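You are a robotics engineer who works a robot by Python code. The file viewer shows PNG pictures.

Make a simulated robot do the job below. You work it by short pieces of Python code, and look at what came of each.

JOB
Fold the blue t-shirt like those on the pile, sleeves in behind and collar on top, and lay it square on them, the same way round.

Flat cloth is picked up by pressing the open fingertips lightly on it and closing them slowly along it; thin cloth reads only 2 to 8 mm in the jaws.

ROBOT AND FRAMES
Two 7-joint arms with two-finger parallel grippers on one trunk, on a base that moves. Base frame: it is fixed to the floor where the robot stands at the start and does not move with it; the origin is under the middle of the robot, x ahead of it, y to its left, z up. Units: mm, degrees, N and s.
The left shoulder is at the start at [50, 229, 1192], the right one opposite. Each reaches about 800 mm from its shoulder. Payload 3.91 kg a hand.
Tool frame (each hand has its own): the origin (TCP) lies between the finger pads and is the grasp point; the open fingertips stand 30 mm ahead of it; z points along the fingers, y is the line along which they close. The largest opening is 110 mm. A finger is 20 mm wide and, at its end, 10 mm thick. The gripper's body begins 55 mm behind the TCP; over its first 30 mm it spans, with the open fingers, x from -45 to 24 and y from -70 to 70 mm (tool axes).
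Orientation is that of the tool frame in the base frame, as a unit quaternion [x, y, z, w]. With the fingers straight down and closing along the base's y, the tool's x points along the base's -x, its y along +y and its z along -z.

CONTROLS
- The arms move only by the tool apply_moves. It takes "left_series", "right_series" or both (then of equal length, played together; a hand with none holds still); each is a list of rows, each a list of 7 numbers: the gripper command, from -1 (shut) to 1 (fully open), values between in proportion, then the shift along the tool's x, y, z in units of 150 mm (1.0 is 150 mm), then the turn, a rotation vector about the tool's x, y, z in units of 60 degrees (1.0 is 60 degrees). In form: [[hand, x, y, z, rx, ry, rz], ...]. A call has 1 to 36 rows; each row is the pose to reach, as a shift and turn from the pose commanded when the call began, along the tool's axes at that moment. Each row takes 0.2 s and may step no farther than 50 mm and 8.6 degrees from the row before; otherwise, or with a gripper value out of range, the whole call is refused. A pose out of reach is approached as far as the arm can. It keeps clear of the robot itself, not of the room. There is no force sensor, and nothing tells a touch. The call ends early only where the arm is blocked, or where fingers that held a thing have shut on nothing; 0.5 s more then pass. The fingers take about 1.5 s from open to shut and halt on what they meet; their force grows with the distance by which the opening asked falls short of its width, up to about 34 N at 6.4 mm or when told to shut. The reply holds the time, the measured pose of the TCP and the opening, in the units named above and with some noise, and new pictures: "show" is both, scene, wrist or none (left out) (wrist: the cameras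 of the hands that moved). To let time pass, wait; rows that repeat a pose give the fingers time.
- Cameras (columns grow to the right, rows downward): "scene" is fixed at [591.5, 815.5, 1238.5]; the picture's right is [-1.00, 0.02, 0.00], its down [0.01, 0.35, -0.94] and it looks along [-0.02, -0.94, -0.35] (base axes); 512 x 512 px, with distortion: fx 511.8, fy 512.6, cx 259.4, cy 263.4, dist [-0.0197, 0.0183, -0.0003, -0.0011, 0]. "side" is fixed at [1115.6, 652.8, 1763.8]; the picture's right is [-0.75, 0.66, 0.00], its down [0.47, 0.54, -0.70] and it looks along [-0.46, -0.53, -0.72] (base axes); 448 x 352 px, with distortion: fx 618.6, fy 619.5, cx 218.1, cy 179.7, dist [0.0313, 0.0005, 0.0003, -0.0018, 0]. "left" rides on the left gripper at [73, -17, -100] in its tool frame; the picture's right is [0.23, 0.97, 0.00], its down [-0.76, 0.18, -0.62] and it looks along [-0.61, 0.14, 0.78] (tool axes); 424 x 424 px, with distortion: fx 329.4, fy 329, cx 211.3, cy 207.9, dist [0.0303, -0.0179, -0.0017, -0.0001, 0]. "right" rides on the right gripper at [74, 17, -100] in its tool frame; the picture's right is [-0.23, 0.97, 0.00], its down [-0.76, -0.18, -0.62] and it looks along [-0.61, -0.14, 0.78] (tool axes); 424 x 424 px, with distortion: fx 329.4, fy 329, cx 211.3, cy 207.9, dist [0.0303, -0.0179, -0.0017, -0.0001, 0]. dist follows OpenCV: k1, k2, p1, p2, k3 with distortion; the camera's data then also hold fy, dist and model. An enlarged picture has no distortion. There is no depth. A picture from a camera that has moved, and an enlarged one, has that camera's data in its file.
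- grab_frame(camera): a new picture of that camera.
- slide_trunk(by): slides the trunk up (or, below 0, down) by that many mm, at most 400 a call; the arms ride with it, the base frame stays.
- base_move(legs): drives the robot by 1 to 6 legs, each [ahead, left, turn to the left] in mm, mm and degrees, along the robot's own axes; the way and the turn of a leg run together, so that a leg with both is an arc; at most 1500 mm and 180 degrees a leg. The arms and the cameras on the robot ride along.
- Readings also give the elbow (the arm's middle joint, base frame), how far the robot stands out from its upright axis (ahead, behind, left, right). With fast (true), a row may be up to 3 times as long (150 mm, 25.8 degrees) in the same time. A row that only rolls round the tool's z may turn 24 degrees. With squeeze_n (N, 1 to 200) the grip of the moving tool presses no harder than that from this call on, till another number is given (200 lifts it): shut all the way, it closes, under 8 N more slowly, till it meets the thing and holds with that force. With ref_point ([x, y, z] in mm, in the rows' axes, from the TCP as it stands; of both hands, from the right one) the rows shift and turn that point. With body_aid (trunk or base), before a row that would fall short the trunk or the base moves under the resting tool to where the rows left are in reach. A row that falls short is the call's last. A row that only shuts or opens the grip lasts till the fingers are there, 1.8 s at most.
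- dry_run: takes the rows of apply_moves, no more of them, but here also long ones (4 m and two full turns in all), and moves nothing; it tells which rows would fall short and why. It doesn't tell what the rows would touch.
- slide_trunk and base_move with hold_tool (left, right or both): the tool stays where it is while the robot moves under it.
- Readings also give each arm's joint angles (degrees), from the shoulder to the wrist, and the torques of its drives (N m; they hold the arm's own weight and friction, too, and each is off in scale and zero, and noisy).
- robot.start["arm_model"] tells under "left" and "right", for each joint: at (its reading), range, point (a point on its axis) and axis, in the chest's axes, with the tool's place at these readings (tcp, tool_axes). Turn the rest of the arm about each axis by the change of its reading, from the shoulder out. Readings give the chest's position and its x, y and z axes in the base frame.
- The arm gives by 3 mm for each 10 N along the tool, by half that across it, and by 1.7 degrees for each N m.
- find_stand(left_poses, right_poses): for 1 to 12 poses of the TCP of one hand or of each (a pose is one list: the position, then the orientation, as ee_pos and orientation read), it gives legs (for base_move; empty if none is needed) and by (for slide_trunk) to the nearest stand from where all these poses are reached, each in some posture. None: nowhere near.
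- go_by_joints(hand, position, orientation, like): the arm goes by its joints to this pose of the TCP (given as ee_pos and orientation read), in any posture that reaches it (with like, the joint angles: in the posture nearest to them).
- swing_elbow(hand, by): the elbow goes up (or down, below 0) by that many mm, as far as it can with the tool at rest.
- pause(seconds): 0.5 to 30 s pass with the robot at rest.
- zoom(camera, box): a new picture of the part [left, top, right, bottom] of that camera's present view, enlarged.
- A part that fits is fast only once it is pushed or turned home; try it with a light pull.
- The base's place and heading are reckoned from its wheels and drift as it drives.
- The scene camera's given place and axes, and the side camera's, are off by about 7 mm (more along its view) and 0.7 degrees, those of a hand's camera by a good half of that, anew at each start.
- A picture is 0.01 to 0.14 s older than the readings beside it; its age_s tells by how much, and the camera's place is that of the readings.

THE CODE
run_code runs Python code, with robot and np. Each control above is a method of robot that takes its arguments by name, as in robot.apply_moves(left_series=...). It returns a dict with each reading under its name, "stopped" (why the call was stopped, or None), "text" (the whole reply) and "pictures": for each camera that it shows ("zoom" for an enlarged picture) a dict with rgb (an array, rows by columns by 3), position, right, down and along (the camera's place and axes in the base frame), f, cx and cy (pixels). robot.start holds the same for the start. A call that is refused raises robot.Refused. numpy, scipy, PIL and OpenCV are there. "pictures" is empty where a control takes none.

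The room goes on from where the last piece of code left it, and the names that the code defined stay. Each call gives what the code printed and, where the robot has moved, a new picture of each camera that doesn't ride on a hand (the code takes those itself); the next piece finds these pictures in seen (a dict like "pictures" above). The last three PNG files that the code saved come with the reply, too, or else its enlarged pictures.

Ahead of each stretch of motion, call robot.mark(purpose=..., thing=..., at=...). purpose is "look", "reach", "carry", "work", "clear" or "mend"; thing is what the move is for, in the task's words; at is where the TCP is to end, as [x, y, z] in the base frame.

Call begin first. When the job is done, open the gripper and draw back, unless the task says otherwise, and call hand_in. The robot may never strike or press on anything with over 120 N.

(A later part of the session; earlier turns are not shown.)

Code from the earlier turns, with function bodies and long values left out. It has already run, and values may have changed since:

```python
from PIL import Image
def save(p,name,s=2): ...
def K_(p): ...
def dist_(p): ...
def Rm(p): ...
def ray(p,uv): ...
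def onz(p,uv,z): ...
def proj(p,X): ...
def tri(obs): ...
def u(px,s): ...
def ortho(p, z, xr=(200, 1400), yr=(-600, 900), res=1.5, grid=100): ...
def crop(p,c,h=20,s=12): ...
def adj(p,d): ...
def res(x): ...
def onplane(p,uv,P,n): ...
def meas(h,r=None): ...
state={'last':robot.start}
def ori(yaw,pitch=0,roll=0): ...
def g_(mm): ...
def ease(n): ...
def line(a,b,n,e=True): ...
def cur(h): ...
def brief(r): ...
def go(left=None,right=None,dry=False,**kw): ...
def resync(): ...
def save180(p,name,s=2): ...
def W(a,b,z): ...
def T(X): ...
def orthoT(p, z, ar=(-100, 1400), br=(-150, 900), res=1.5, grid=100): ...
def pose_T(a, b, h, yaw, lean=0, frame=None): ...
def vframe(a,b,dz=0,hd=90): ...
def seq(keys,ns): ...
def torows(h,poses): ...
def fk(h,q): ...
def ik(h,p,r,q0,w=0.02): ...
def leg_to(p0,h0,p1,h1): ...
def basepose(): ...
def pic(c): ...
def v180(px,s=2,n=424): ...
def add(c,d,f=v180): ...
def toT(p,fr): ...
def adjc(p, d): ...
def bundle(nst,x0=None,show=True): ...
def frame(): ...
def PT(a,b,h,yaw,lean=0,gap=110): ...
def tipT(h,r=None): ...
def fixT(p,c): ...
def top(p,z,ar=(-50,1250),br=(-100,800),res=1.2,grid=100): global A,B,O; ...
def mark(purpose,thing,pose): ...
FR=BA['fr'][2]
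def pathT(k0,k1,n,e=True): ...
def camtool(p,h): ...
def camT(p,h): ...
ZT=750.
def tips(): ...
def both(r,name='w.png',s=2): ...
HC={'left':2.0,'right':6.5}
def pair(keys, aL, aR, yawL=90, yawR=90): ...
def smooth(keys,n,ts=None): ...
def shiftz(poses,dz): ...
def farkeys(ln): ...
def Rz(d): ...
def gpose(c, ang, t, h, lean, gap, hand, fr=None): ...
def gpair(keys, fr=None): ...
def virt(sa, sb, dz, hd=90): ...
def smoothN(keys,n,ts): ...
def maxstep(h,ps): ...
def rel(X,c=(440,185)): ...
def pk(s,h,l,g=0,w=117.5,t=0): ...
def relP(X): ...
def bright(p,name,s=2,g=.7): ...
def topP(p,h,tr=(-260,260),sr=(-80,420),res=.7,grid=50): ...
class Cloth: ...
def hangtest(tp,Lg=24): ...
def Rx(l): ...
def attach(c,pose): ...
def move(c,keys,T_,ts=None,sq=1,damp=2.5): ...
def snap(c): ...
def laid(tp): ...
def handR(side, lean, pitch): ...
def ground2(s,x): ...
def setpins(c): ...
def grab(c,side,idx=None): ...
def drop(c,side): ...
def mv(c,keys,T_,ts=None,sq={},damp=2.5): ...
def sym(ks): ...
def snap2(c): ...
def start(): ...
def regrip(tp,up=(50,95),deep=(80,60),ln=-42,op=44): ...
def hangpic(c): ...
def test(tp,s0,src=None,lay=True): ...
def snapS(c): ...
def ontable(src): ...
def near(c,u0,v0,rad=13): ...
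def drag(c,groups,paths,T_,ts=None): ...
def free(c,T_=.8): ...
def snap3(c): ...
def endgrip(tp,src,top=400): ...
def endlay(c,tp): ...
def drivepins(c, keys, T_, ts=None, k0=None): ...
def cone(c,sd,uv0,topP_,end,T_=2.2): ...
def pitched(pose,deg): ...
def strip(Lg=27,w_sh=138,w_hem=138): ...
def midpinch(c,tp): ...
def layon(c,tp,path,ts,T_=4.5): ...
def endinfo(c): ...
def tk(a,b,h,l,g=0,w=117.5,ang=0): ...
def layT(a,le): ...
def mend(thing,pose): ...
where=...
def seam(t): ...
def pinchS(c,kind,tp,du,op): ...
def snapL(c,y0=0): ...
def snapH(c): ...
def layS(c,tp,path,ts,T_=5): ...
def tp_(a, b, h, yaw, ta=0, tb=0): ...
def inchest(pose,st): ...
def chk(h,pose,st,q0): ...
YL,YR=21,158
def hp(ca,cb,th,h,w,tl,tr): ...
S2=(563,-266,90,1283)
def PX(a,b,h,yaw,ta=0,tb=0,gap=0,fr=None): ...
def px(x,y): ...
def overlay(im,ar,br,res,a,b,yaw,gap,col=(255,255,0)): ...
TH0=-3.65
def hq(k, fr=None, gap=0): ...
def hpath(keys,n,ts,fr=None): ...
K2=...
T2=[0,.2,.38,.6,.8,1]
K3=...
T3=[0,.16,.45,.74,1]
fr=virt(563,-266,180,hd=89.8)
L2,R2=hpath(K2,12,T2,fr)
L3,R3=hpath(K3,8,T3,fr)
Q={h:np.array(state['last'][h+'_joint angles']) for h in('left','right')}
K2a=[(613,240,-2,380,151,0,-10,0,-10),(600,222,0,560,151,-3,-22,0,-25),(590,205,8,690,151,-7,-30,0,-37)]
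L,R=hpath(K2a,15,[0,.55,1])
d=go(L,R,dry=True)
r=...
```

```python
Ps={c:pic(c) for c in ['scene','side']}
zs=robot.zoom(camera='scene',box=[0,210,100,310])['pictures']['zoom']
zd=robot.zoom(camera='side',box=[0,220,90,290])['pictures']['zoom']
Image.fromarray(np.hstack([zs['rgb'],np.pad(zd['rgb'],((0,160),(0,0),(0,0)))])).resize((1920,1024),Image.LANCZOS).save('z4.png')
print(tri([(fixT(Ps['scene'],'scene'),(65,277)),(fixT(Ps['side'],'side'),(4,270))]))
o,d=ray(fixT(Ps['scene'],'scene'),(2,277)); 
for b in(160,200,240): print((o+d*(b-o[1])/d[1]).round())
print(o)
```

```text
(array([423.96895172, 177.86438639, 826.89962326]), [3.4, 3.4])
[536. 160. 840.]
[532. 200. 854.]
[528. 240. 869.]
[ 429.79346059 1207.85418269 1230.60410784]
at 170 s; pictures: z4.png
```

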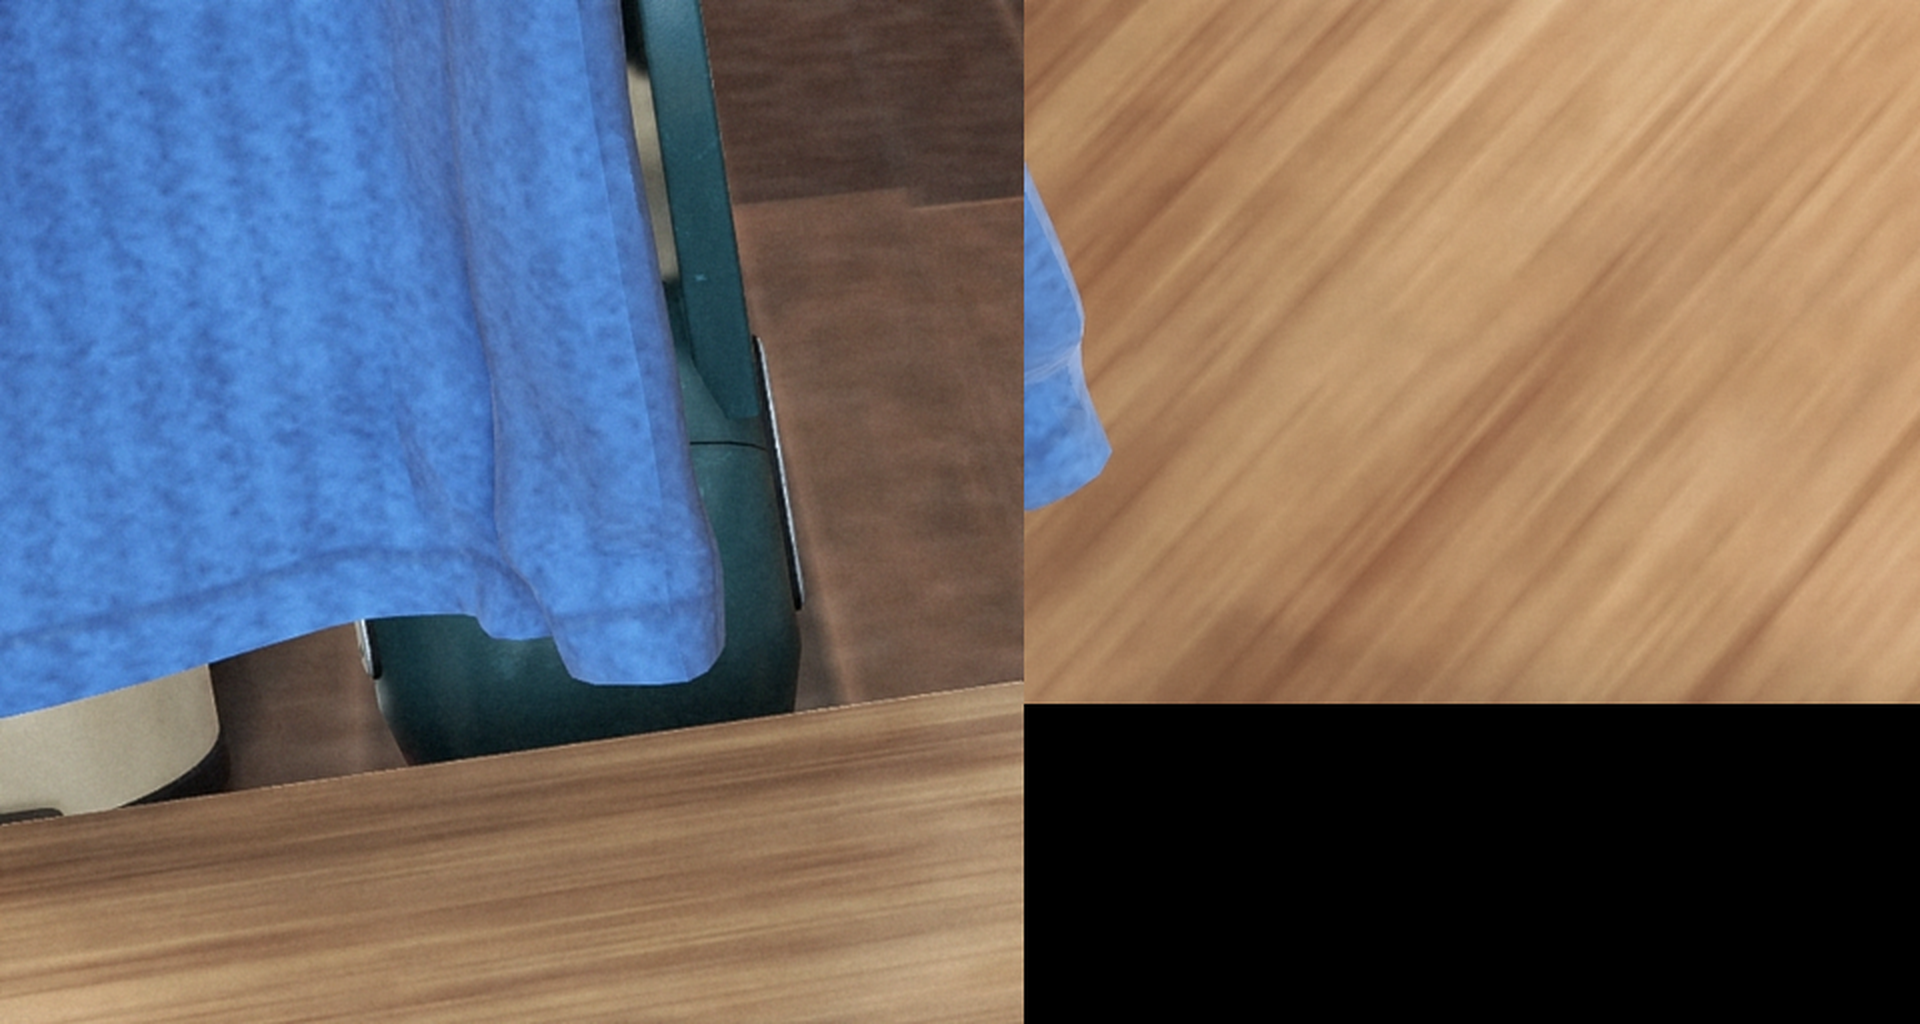

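```python
K2b=[K2a[-1],(640,205,42,685,151,-12,-25,0,-40),(725,208,75,675,151,-20,-18,4,-42),(795,212,90,660,151,-27,-15,6,-42)]
L,R=hpath(K2b,22,[0,.36,.72,1]); print(maxstep('left',L),maxstep('right',R)); d=go(L,R,dry=True)
if 'every row is in reach' in d['text']:
    mend('blue t-shirt: turn it to lay it out along the table',L[-1]); r=go(L,R,show='wrist'); tips(); both(r,'w7.png',2)
```

```text
(np.float64(27.8), np.float64(6.5)) (np.float64(11.0), np.float64(5.7))
every row is in reach
t 175.2 stopped None base [1268.4, -508.7, 110.5] chest [1270.1, -510.3, 1282.7]
  left [1360.4, -131.7, 1438.5] cmd [1360.5 -132.7 1437.7] gap 3.6 elbow [1038.8, -333.1, 1511.0] q [138.7, -10.2, -81.9, 67.0, -57.6, 76.7, 22.1] tau [8.42, 8.34, 5.56, -3.34, -0.33, -0.65, 0.06]
  right [1275.3, 142.9, 1438.8] cmd [1273.7  143.8 1438.6] gap 4.3 elbow [1543.1, -112.0, 1411.9] q [118.6, 35.7, -79.7, 68.9, -96.2, 85.2, -37.4] tau [15.07, -0.96, 5.98, -1.14, -0.47, -0.72, 0.09]
[]
tips [795.3  62.1 662.8] [796.2 361.6 666.7]
at 175 s; pictures: scene, side, w7.png
```

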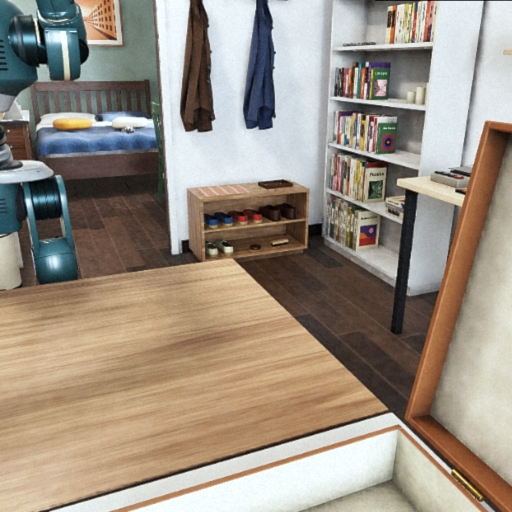

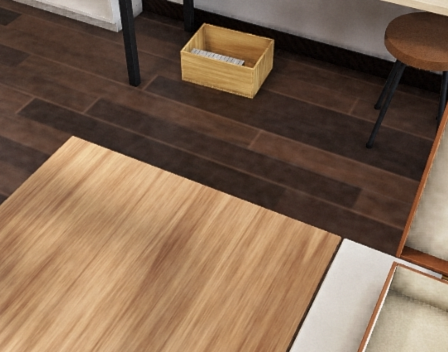

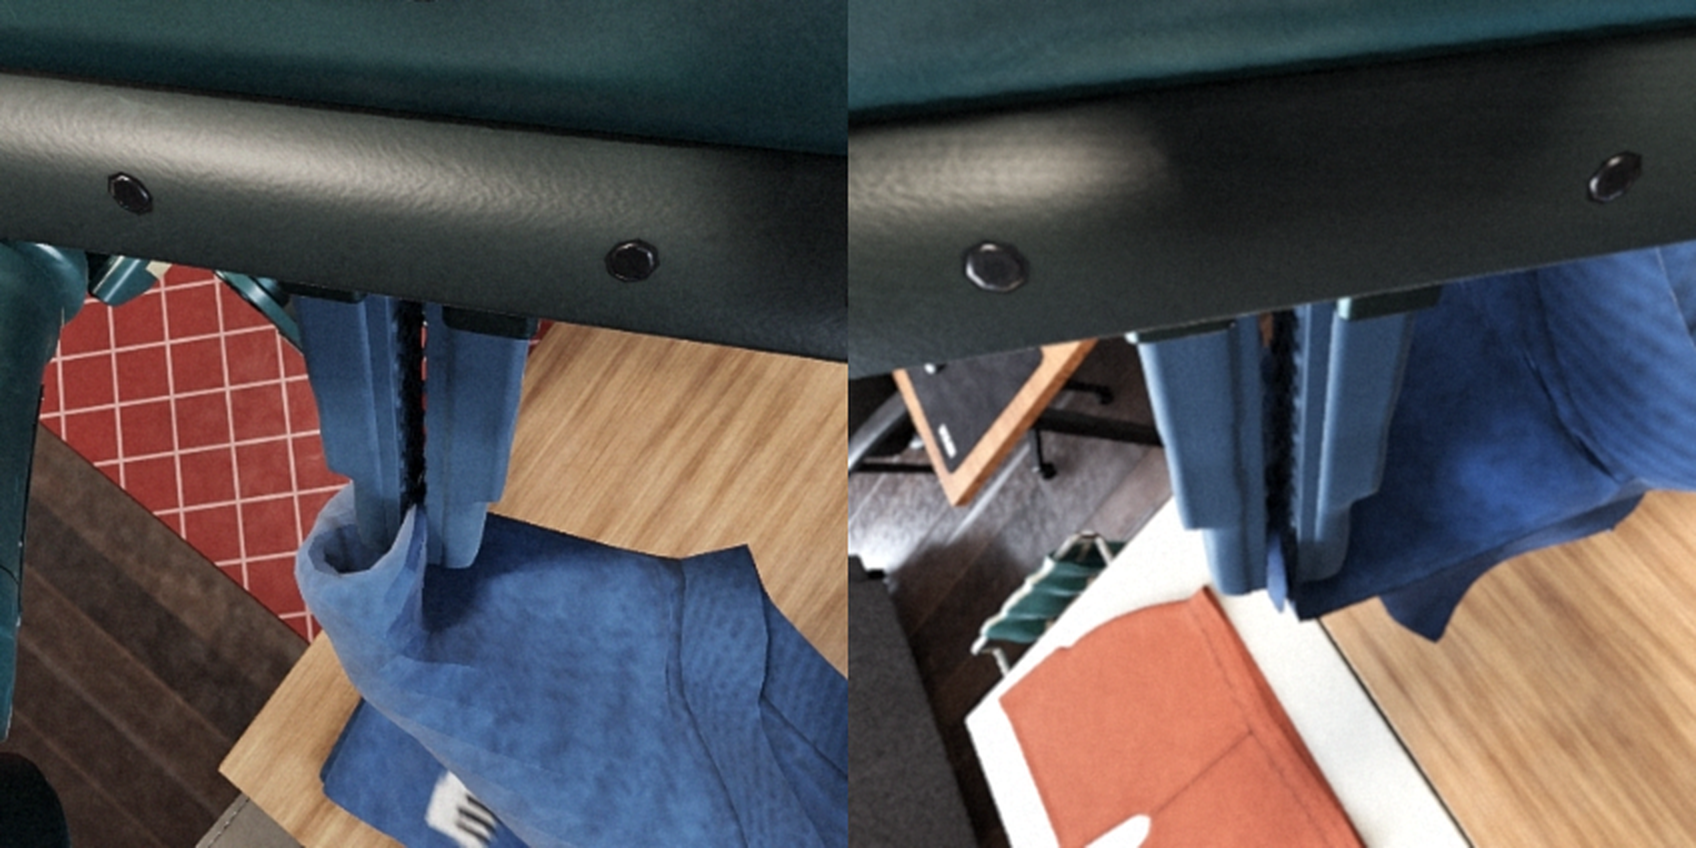

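```python
K3=[K2b[-1],(788,212,90,625,151,-24,-14,6,-41),(752,212,90,587,151,-19,-12,7,-40),(640,212,90,545,151,-9,-7,11,-36),(510,212,90,470,151,0,0,18,-32),(388,212,90,398,151,0,0,26,-32)]
L,R=hpath(K3,26,[0,.08,.2,.45,.73,1]); print(maxstep('left',L),maxstep('right',R)); d=go(L,R,dry=True)
if 'every row is in reach' in d['text']:
    mend('blue t-shirt: lay it out face up',L[-1]); r=go(L,R,show='wrist'); tips(); both(r,'w8.png',2)
    z=robot.zoom(camera='scene',box=[0,60,300,360])['pictures']['zoom']; Image.fromarray(z['rgb']).resize((1024,1024),Image.LANCZOS).save('z5.png')
```

```text
(np.float64(26.0), np.float64(2.7)) (np.float64(26.4), np.float64(1.5))
every row is in reach
t 184.5 stopped None base [1268.3, -508.7, 110.5] chest [1270.1, -510.3, 1282.9]
  left [990.8, -265.2, 1180.3] cmd [ 989.7 -264.6 1180. ] gap 3.6 elbow [758.9, -458.1, 1389.0] q [122.4, 52.0, -106.5, 130.0, -68.9, 84.6, 9.6] tau [8.65, -1.3, 6.2, -1.69, -0.12, 0.13, 0.07]
  right [900.2, 9.2, 1178.8] cmd [ 900.2    8.  1177.1] gap 4.3 elbow [1301.1, -122.9, 1300.1] q [93.0, -8.5, -86.7, 51.9, -106.5, 55.8, -6.4] tau [16.66, 1.75, 6.07, 0.46, -0.37, -0.78, 0.19]
[]
tips [389.1  60.2 400.3] [388.5 364.3 406.3]
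at 186 s; pictures: scene, side, w8.png, z5.png
```

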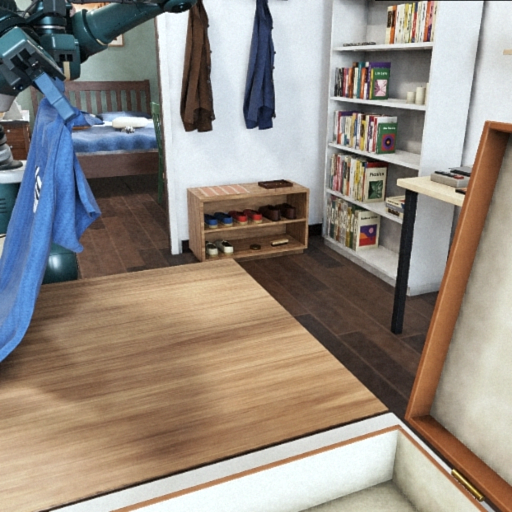

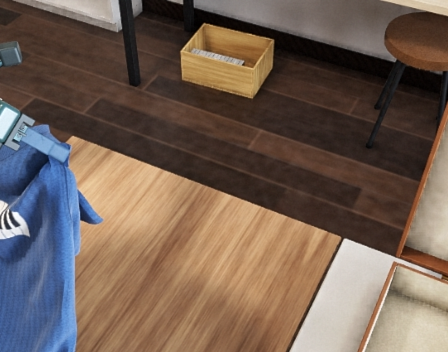

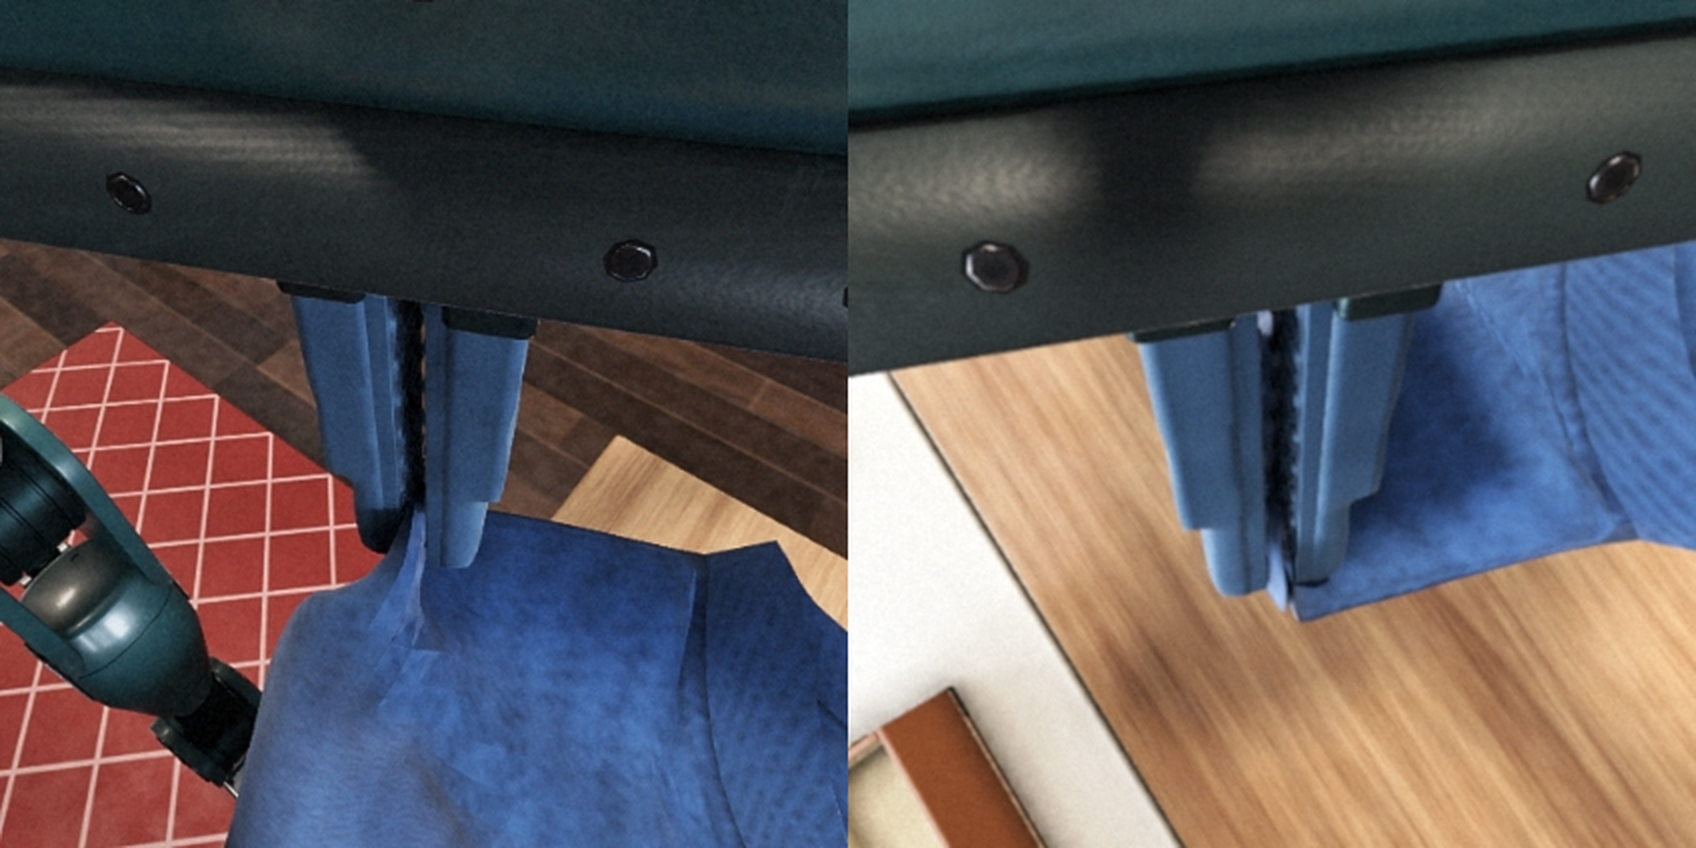

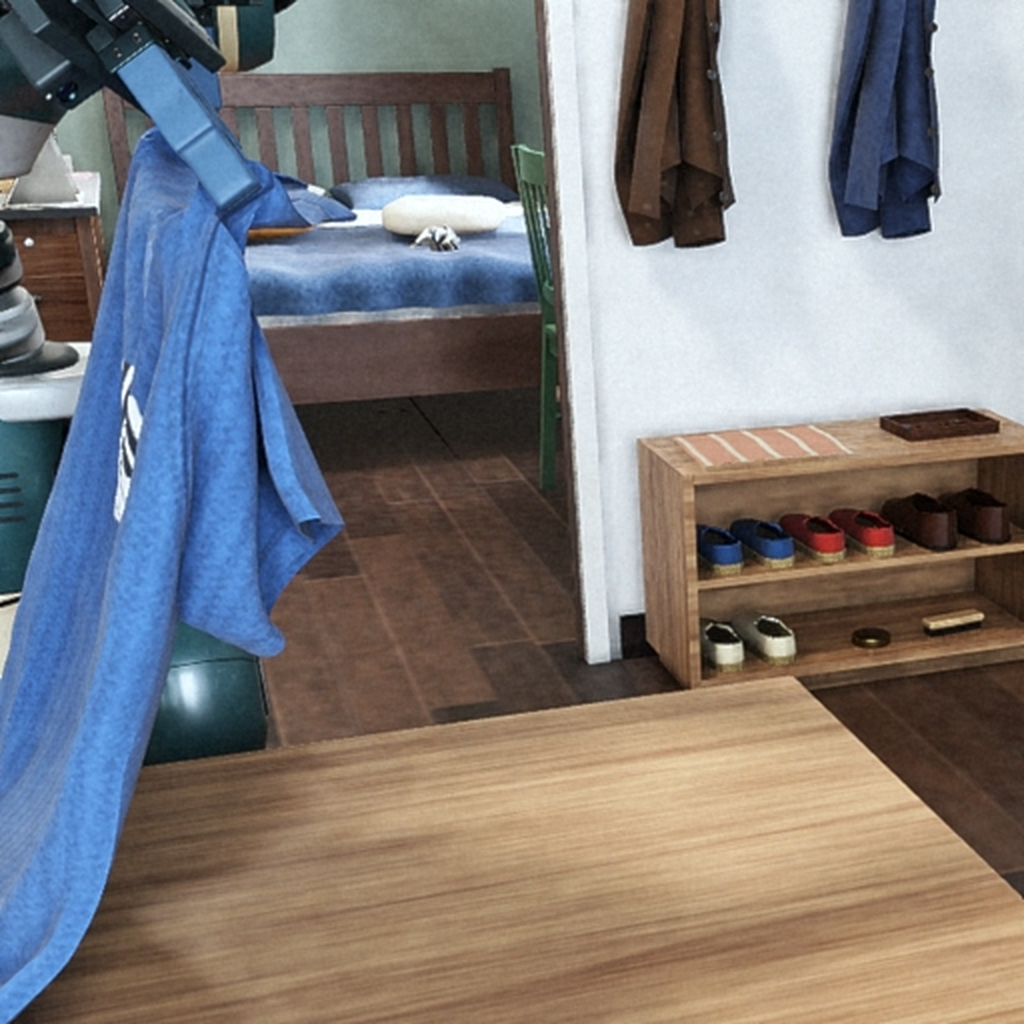

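```python
pl=camT(r['pictures']['left'],'left')
for (x,y),z_ in[((205,735),100),((160,740),100),((120,630),400),((120,630),600),((30,470),750)]: print((x,y),onz(pl,px(x,y),z_).round())
K4=[(388,212,90,278,151,0,0,26,-32),(300,212,90,195,151,0,0,26,-28),(195,212,90,95,151,0,0,26,-22),(135,212,90,35,151,0,0,26,-20),(112,212,90,12,151,0,0,26,-19)]
for st in[(385,-266,114,1163),(400,-266,116,1163),(385,-266,114,1120)]:
    Q={h:np.array(state['last'][h+'_joint angles']) for h in('left','right')}
    for k in [K4[0],K4[2],K4[4]]:
        ca,cb,th,h_,w,la,lb,ra,rb=k; dd=Rz(th).apply([w,0,0]); o=[]; PP=[]
        for h,p in zip(('left','right'),(tp_(ca-dd[0],cb-dd[1],h_,YL+th-TH0,la,lb),tp_(ca+dd[0],cb+dd[1],h_,YR+th-TH0,ra,rb))):
            q,e,d_,pts=chk(h,p,st,Q[h]); Q[h]=q; o.append(f'{h[0]} e{e} d{d_} q{q.round().astype(int).tolist()}'); PP.append(pts)
        seg=np.linspace(PP[1][3],PP[1][5],20); 
        print(st,k[:4],' | '.join(o),'clear',np.linalg.norm(seg-PP[0][5],axis=1).min().round())
fr=virt(385,-266,-120,hd=114); o=[hq(k,fr) for k in K4]; d=go([p[0] for p in o],[p[1] for p in o],dry=True)
```

```text
(205, 735) [ 454. -365.  100.]
(160, 740) [ 504. -418.  100.]
(120, 630) [ 435. -442.  400.]
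(120, 630) [ 438. -317.  600.]
(30, 470) [ 395. -428.  750.]
(385, -266, 114, 1163) (388, 212, 90, 278) l e0.0 d449 q[116, -9, -96, 93, -65, 80, 9] | r e0.0 d390 q[92, 63, -87, 108, -110, 59, 3] clear 218.0
(385, -266, 114, 1163) (195, 212, 90, 95) l e0.0 d389 q[101, 17, -120, 108, -88, 61, -1] | r e0.0 d518 q[75, 25, -92, 72, -117, 48, 8] clear 245.0
(385, -266, 114, 1163) (112, 212, 90, 12) l e0.0 d418 q[93, 25, -128, 101, -95, 53, -12] | r e0.0 d599 q[67, -1, -87, 31, -108, 40, -13] clear 244.0
(400, -266, 116, 1163) (388, 212, 90, 278) l e0.0 d447 q[116, -8, -96, 94, -65, 80, 7] | r e0.0 d387 q[92, 64, -87, 109, -112, 60, 6] clear 218.0
(400, -266, 116, 1163) (195, 212, 90, 95) l e0.0 d395 q[100, 17, -120, 107, -88, 62, -5] | r e0.0 d518 q[75, 25, -91, 72, -118, 48, 10] clear 245.0
(400, -266, 116, 1163) (112, 212, 90, 12) l e0.0 d427 q[92, 25, -127, 99, -94, 54, -16] | r e0.0 d600 q[67, -1, -86, 29, -108, 40, -12] clear 244.0
(385, -266, 114, 1120) (388, 212, 90, 278) l e0.0 d459 q[120, -8, -92, 90, -60, 83, 7] | r e0.0 d396 q[96, 62, -84, 107, -106, 65, 1] clear 218.0
(385, -266, 114, 1120) (195, 212, 90, 95) l e0.0 d381 q[105, 19, -116, 111, -84, 65, -2] | r e0.0 d508 q[79, 26, -90, 75, -114, 52, 8] clear 245.0
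(385, -266, 114, 1120) (112, 212, 90, 12) l e0.0 d401 q[97, 28, -125, 105, -92, 58, -13] | r e0.0 d584 q[72, 4, -88, 42, -109, 45, -6] clear 249.0
every row is in reach
at 186 s; pictures: scene, side
```

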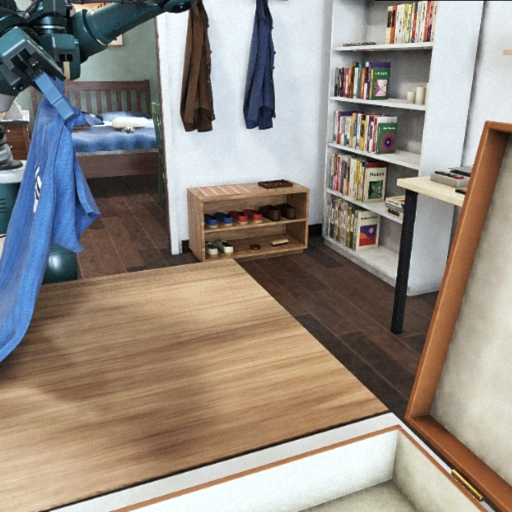

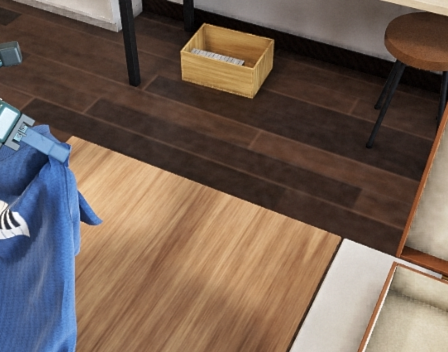

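```python
def stand_leg(a,b,hd):
    p0,h0=basepose(); p1=frame()[0]+Rz(FR[1]).apply([a,b,0]); return leg_to(p0,h0,p1,hd+FR[1])
lg=stand_leg(382,-274,114); print(lg)
mend('blue t-shirt: lay it out face up',cur('left'))
r=robot.base_move(legs=[lg],hold_tool='both'); state['last']=r; resync(); brief(r); where(); tips(); print([l for l in r['text'].split('\n') if l.split(':')[0] not in r])
P={c:pic(c) for c in ['left','right']}; both(P,'w9.png',2)
```

```text
[29.397288560035104, 179.7218513492565, 24.161498534867462]
t 190.9 stopped None base [1096.9, -584.0, 133.7] chest [1097.8, -585.2, 1285.4]
  left [989.8, -267.0, 1180.4] cmd [ 989.8 -267.  1180.4] gap 3.6 elbow [759.1, -458.0, 1411.9] q [115.1, -9.5, -95.6, 91.0, -65.0, 80.0, 8.4] tau [10.33, 4.4, 7.03, -2.05, -0.07, 0.02, 0.03]
  right [904.5, 8.6, 1178.5] cmd [ 904.5    8.6 1178.5] gap 4.3 elbow [1310.1, -90.9, 1294.0] q [92.7, 62.1, -87.0, 105.8, -109.1, 59.0, 1.2] tau [12.27, 0.77, 7.74, -0.39, -0.42, -0.71, 0.15]
robot in table frame [ 376. -276.    0.] 113.0
tips [387.6  58.7 400.4] [392.4 362.4 406.1]
[]
at 191 s; pictures: scene, side, w9.png
```

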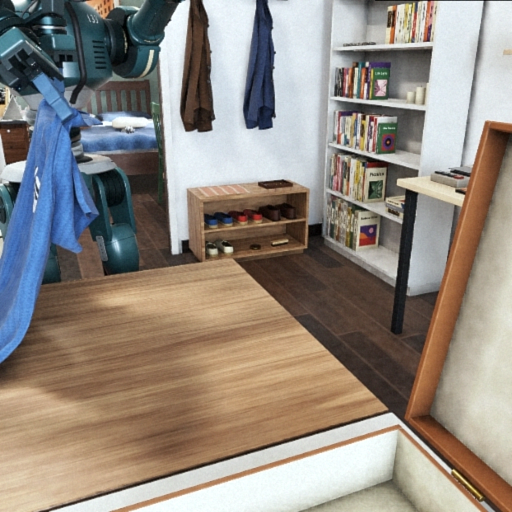

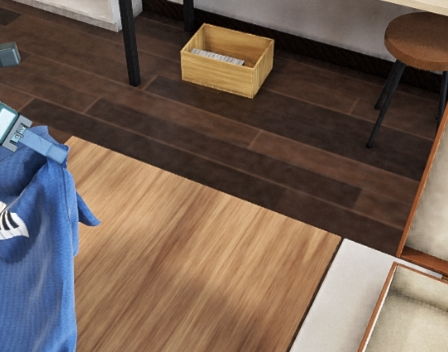

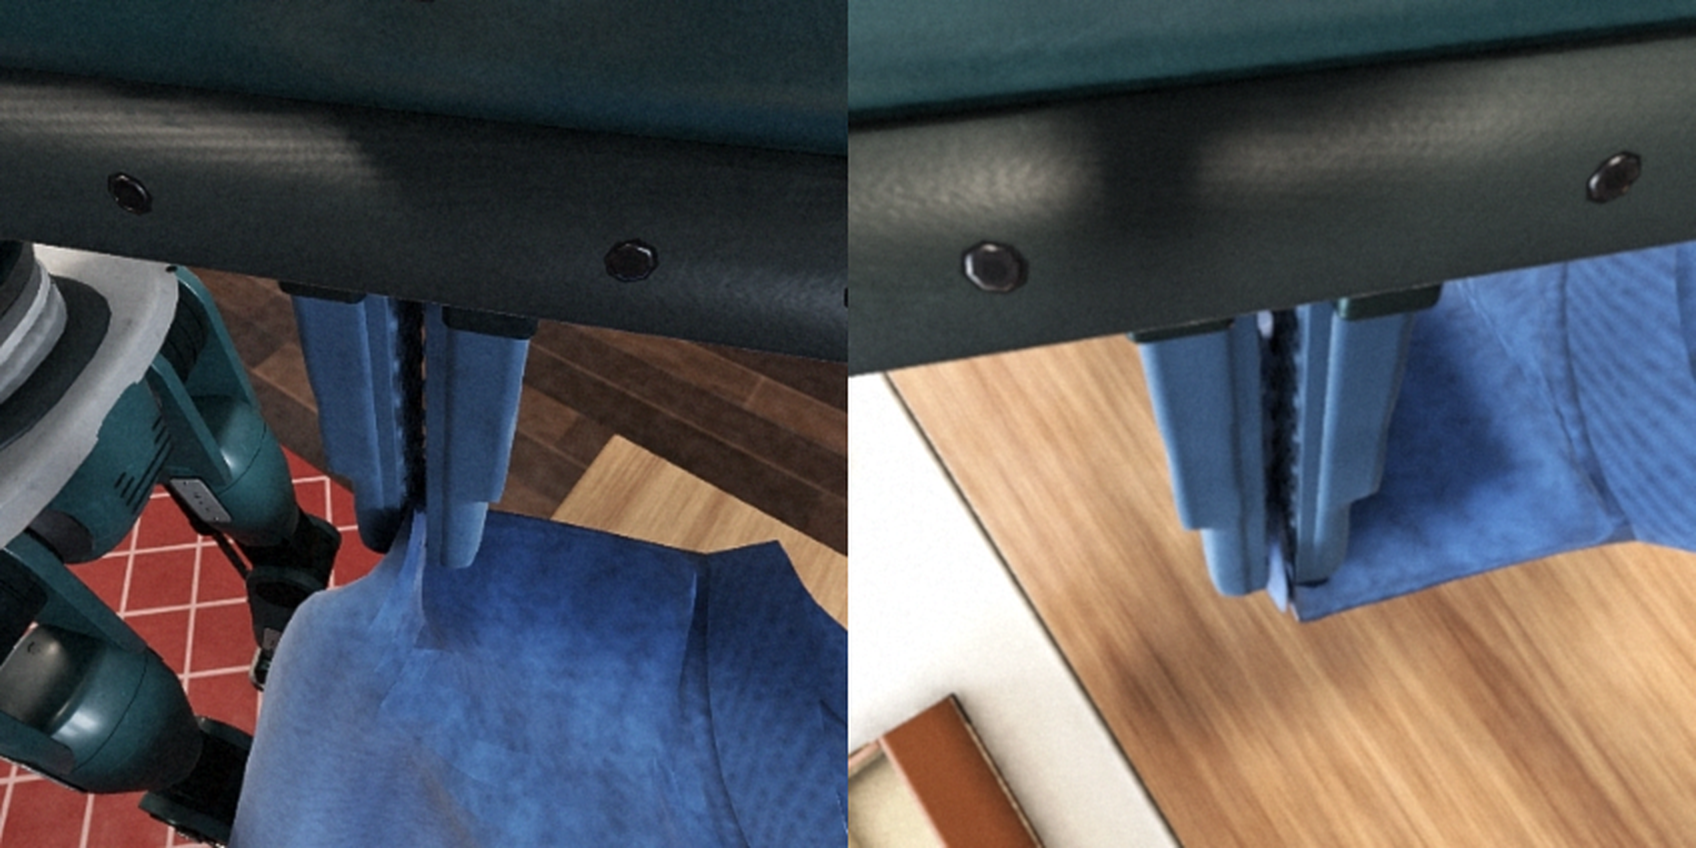

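```python
mend('blue t-shirt: lay it out face up',hq(K4[-1])[0])
r=robot.slide_trunk(by=-140); state['last']=r; resync(); brief(r); tips()
K4=[(390,210.5,89.3,259,151.5,0,0,26,-32),(290,211,90,185,151,0,0,26,-28),(195,212,90,100,151,0,0,26,-22),(140,212,90,42,151,0,0,26,-20),(116,212,90,14,151,0,0,26,-19)]
L,R=hpath(K4,22,[0,.3,.62,.86,1]); print(maxstep('left',L),maxstep('right',R)); d=go(L,R,dry=True)
if 'every row is in reach' in d['text']:
    r=go(L,R,show='wrist'); tips(); both(r,'w10.png',2)
    Ps={c:pic(c) for c in ['scene','side']}
    Image.fromarray(np.hstack([top(fixT(Ps[c],c),ZT+8,ar=(0,620),br=(-60,520),res=.7,grid=50) for c in ('scene','side')])).save('t4.png')
```

```text
t 193.7 stopped None base [1096.9, -584.1, 133.7] chest [1097.7, -585.3, 1145.8]
  left [989.4, -266.7, 1041.2] cmd [ 989.4 -266.7 1041.2] gap 3.6 elbow [759.0, -458.0, 1271.9] q [115.0, -9.5, -95.5, 90.9, -65.1, 80.1, 8.4] tau [10.21, 4.05, 6.61, -1.63, -0.1, -0.08, 0.12]
  right [904.2, 8.3, 1039.7] cmd [ 904.2    8.3 1039.7] gap 4.3 elbow [1309.1, -90.9, 1153.9] q [92.5, 62.1, -86.5, 105.7, -109.1, 59.1, 1.0] tau [11.75, 0.65, 7.43, -0.43, -0.44, -0.74, 0.11]
tips [387.2  59.2 261.2] [392.1 362.2 267.3]
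(np.float64(23.9), np.float64(0.5)) (np.float64(23.7), np.float64(1.2))
every row is in reach
t 198.9 stopped None base [1096.9, -584.0, 133.7] chest [1097.8, -585.2, 1145.0]
  left [735.6, -361.4, 794.8] cmd [ 735.2 -360.6  796. ] gap 3.6 elbow [612.8, -580.9, 1150.0] q [93.3, 25.6, -124.7, 102.3, -94.3, 56.9, -11.2] tau [12.35, 0.31, 6.3, -0.01, -0.14, -0.03, 0.07]
  right [644.9, -82.2, 795.2] cmd [644.  -82.3 795.9] gap 4.3 elbow [1020.9, -186.1, 1041.1] q [70.4, 1.8, -89.3, 35.5, -105.5, 42.0, -11.1] tau [17.43, 0.02, 4.38, 1.43, -0.1, -0.67, 0.22]
[]
tips [116.2  60.   14.8] [116.9 362.9  19.9]
at 199 s; pictures: scene, side, w10.png, t4.png
```

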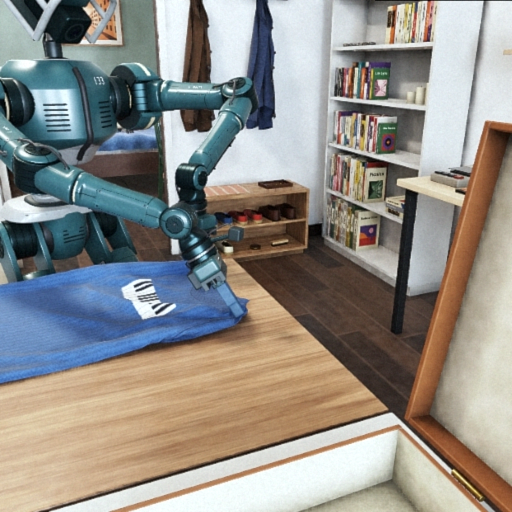

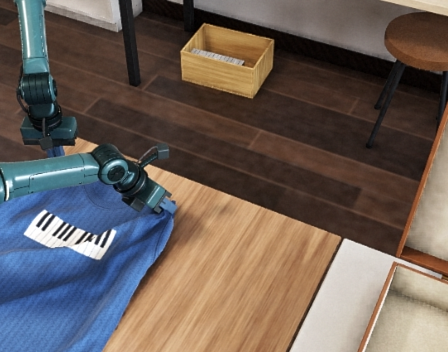

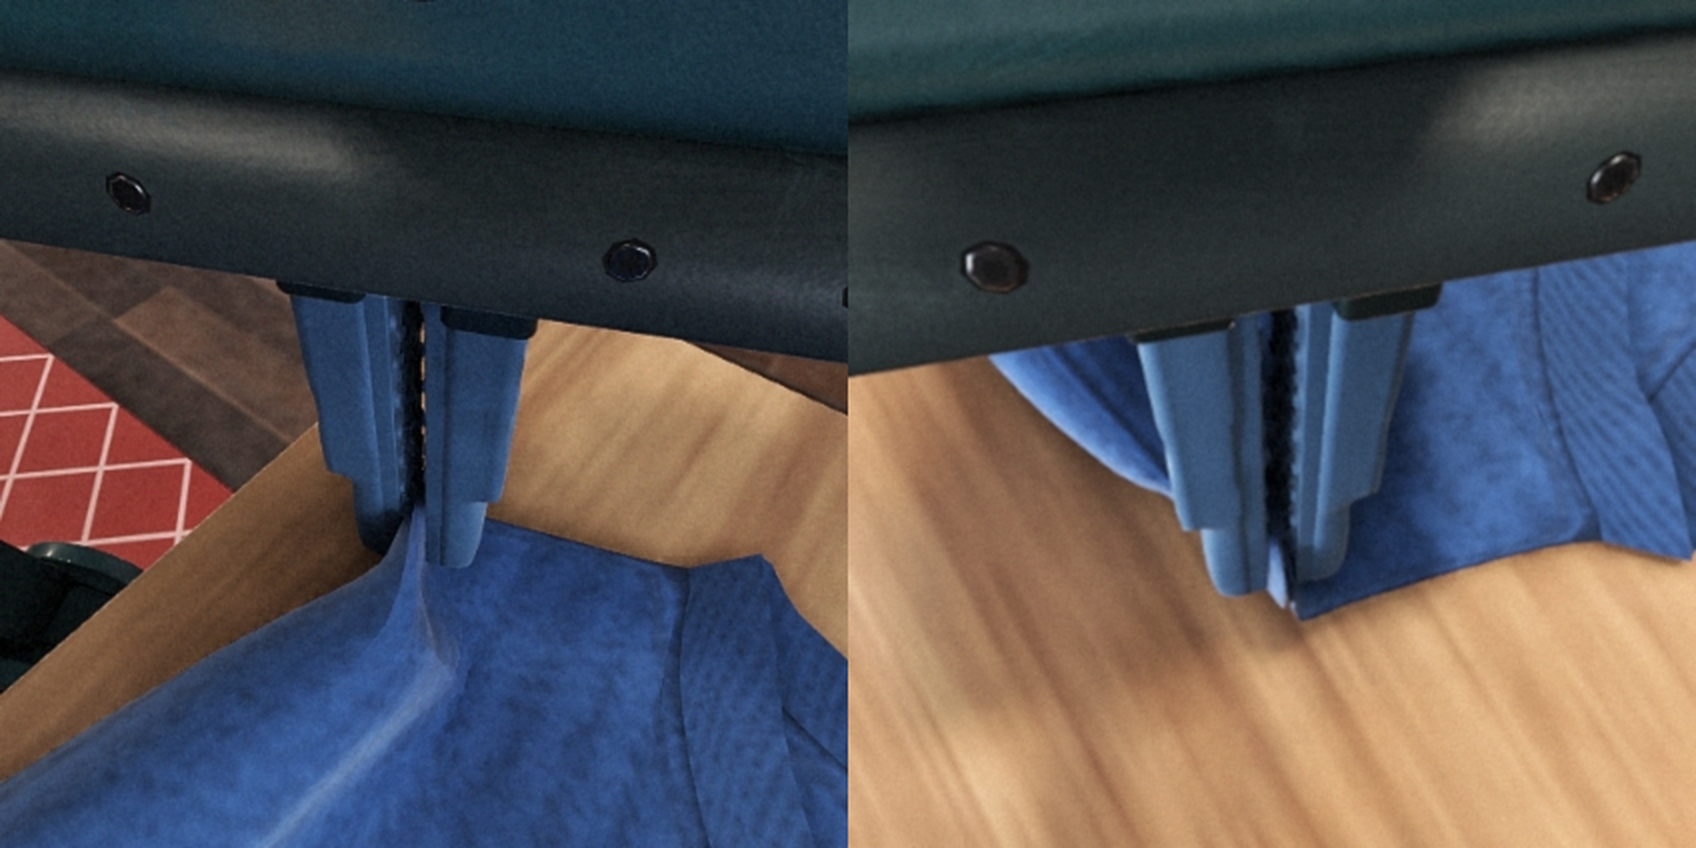

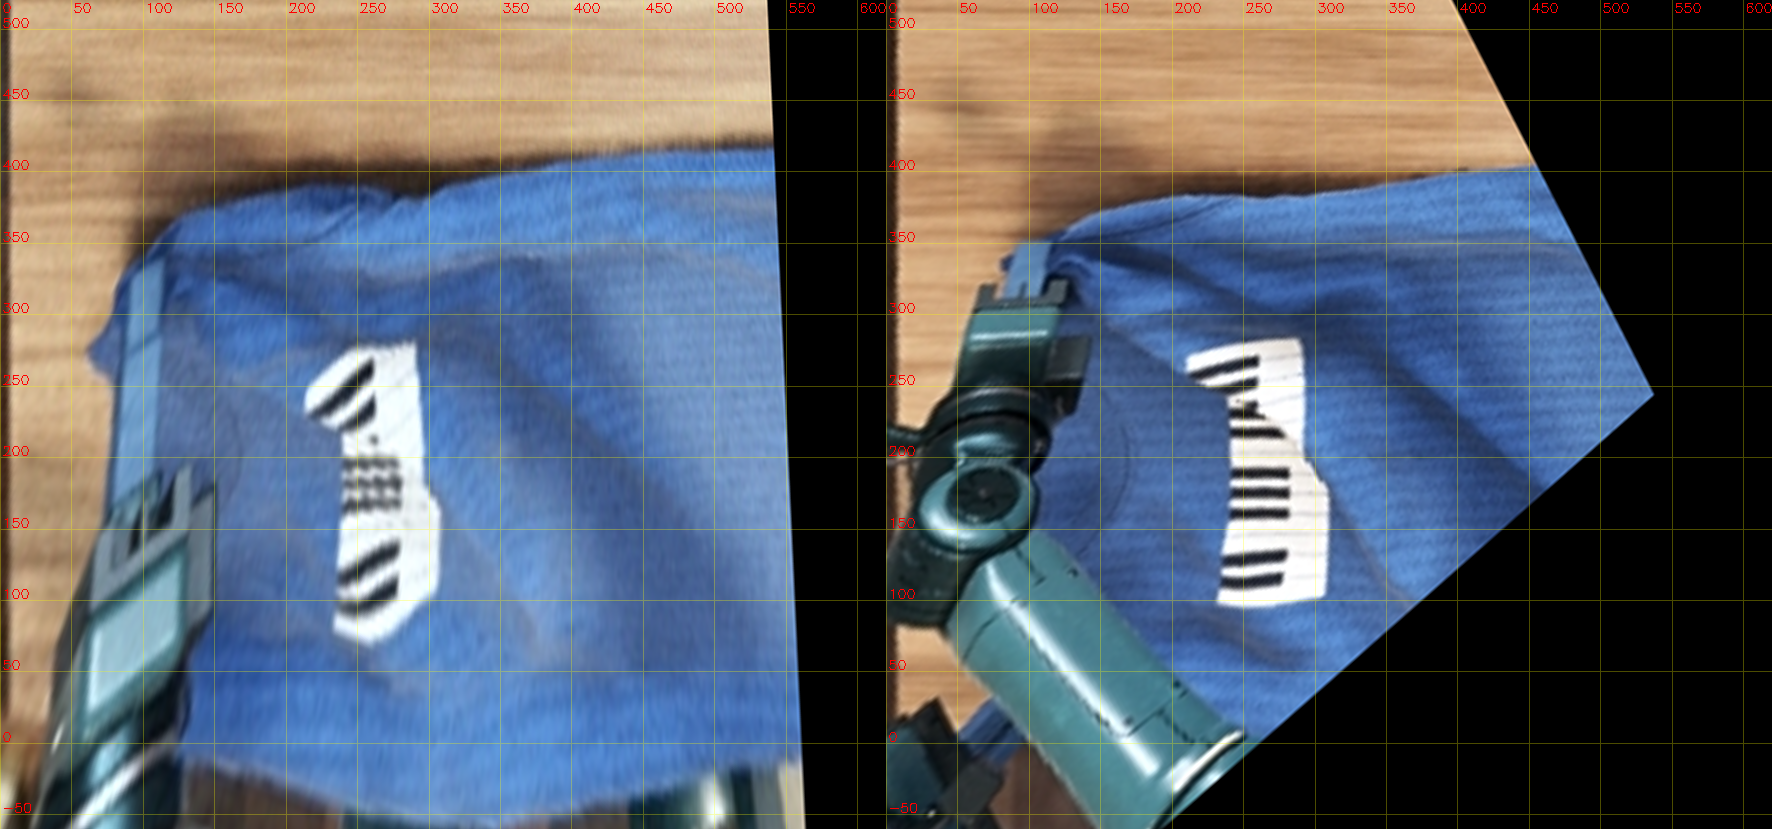

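```python
z=robot.zoom(camera='scene',box=[0,190,260,450])['pictures']['zoom']; Image.fromarray(z['rgb']).resize((1280,1280),Image.LANCZOS).save('z6.png')
z2=robot.zoom(camera='side',box=[0,140,270,352])['pictures']['zoom']; Image.fromarray(z2['rgb']).resize((1344,1056),Image.LANCZOS).save('z7.png')
```

```text
at 199 s; pictures: z6.png, z7.png
```

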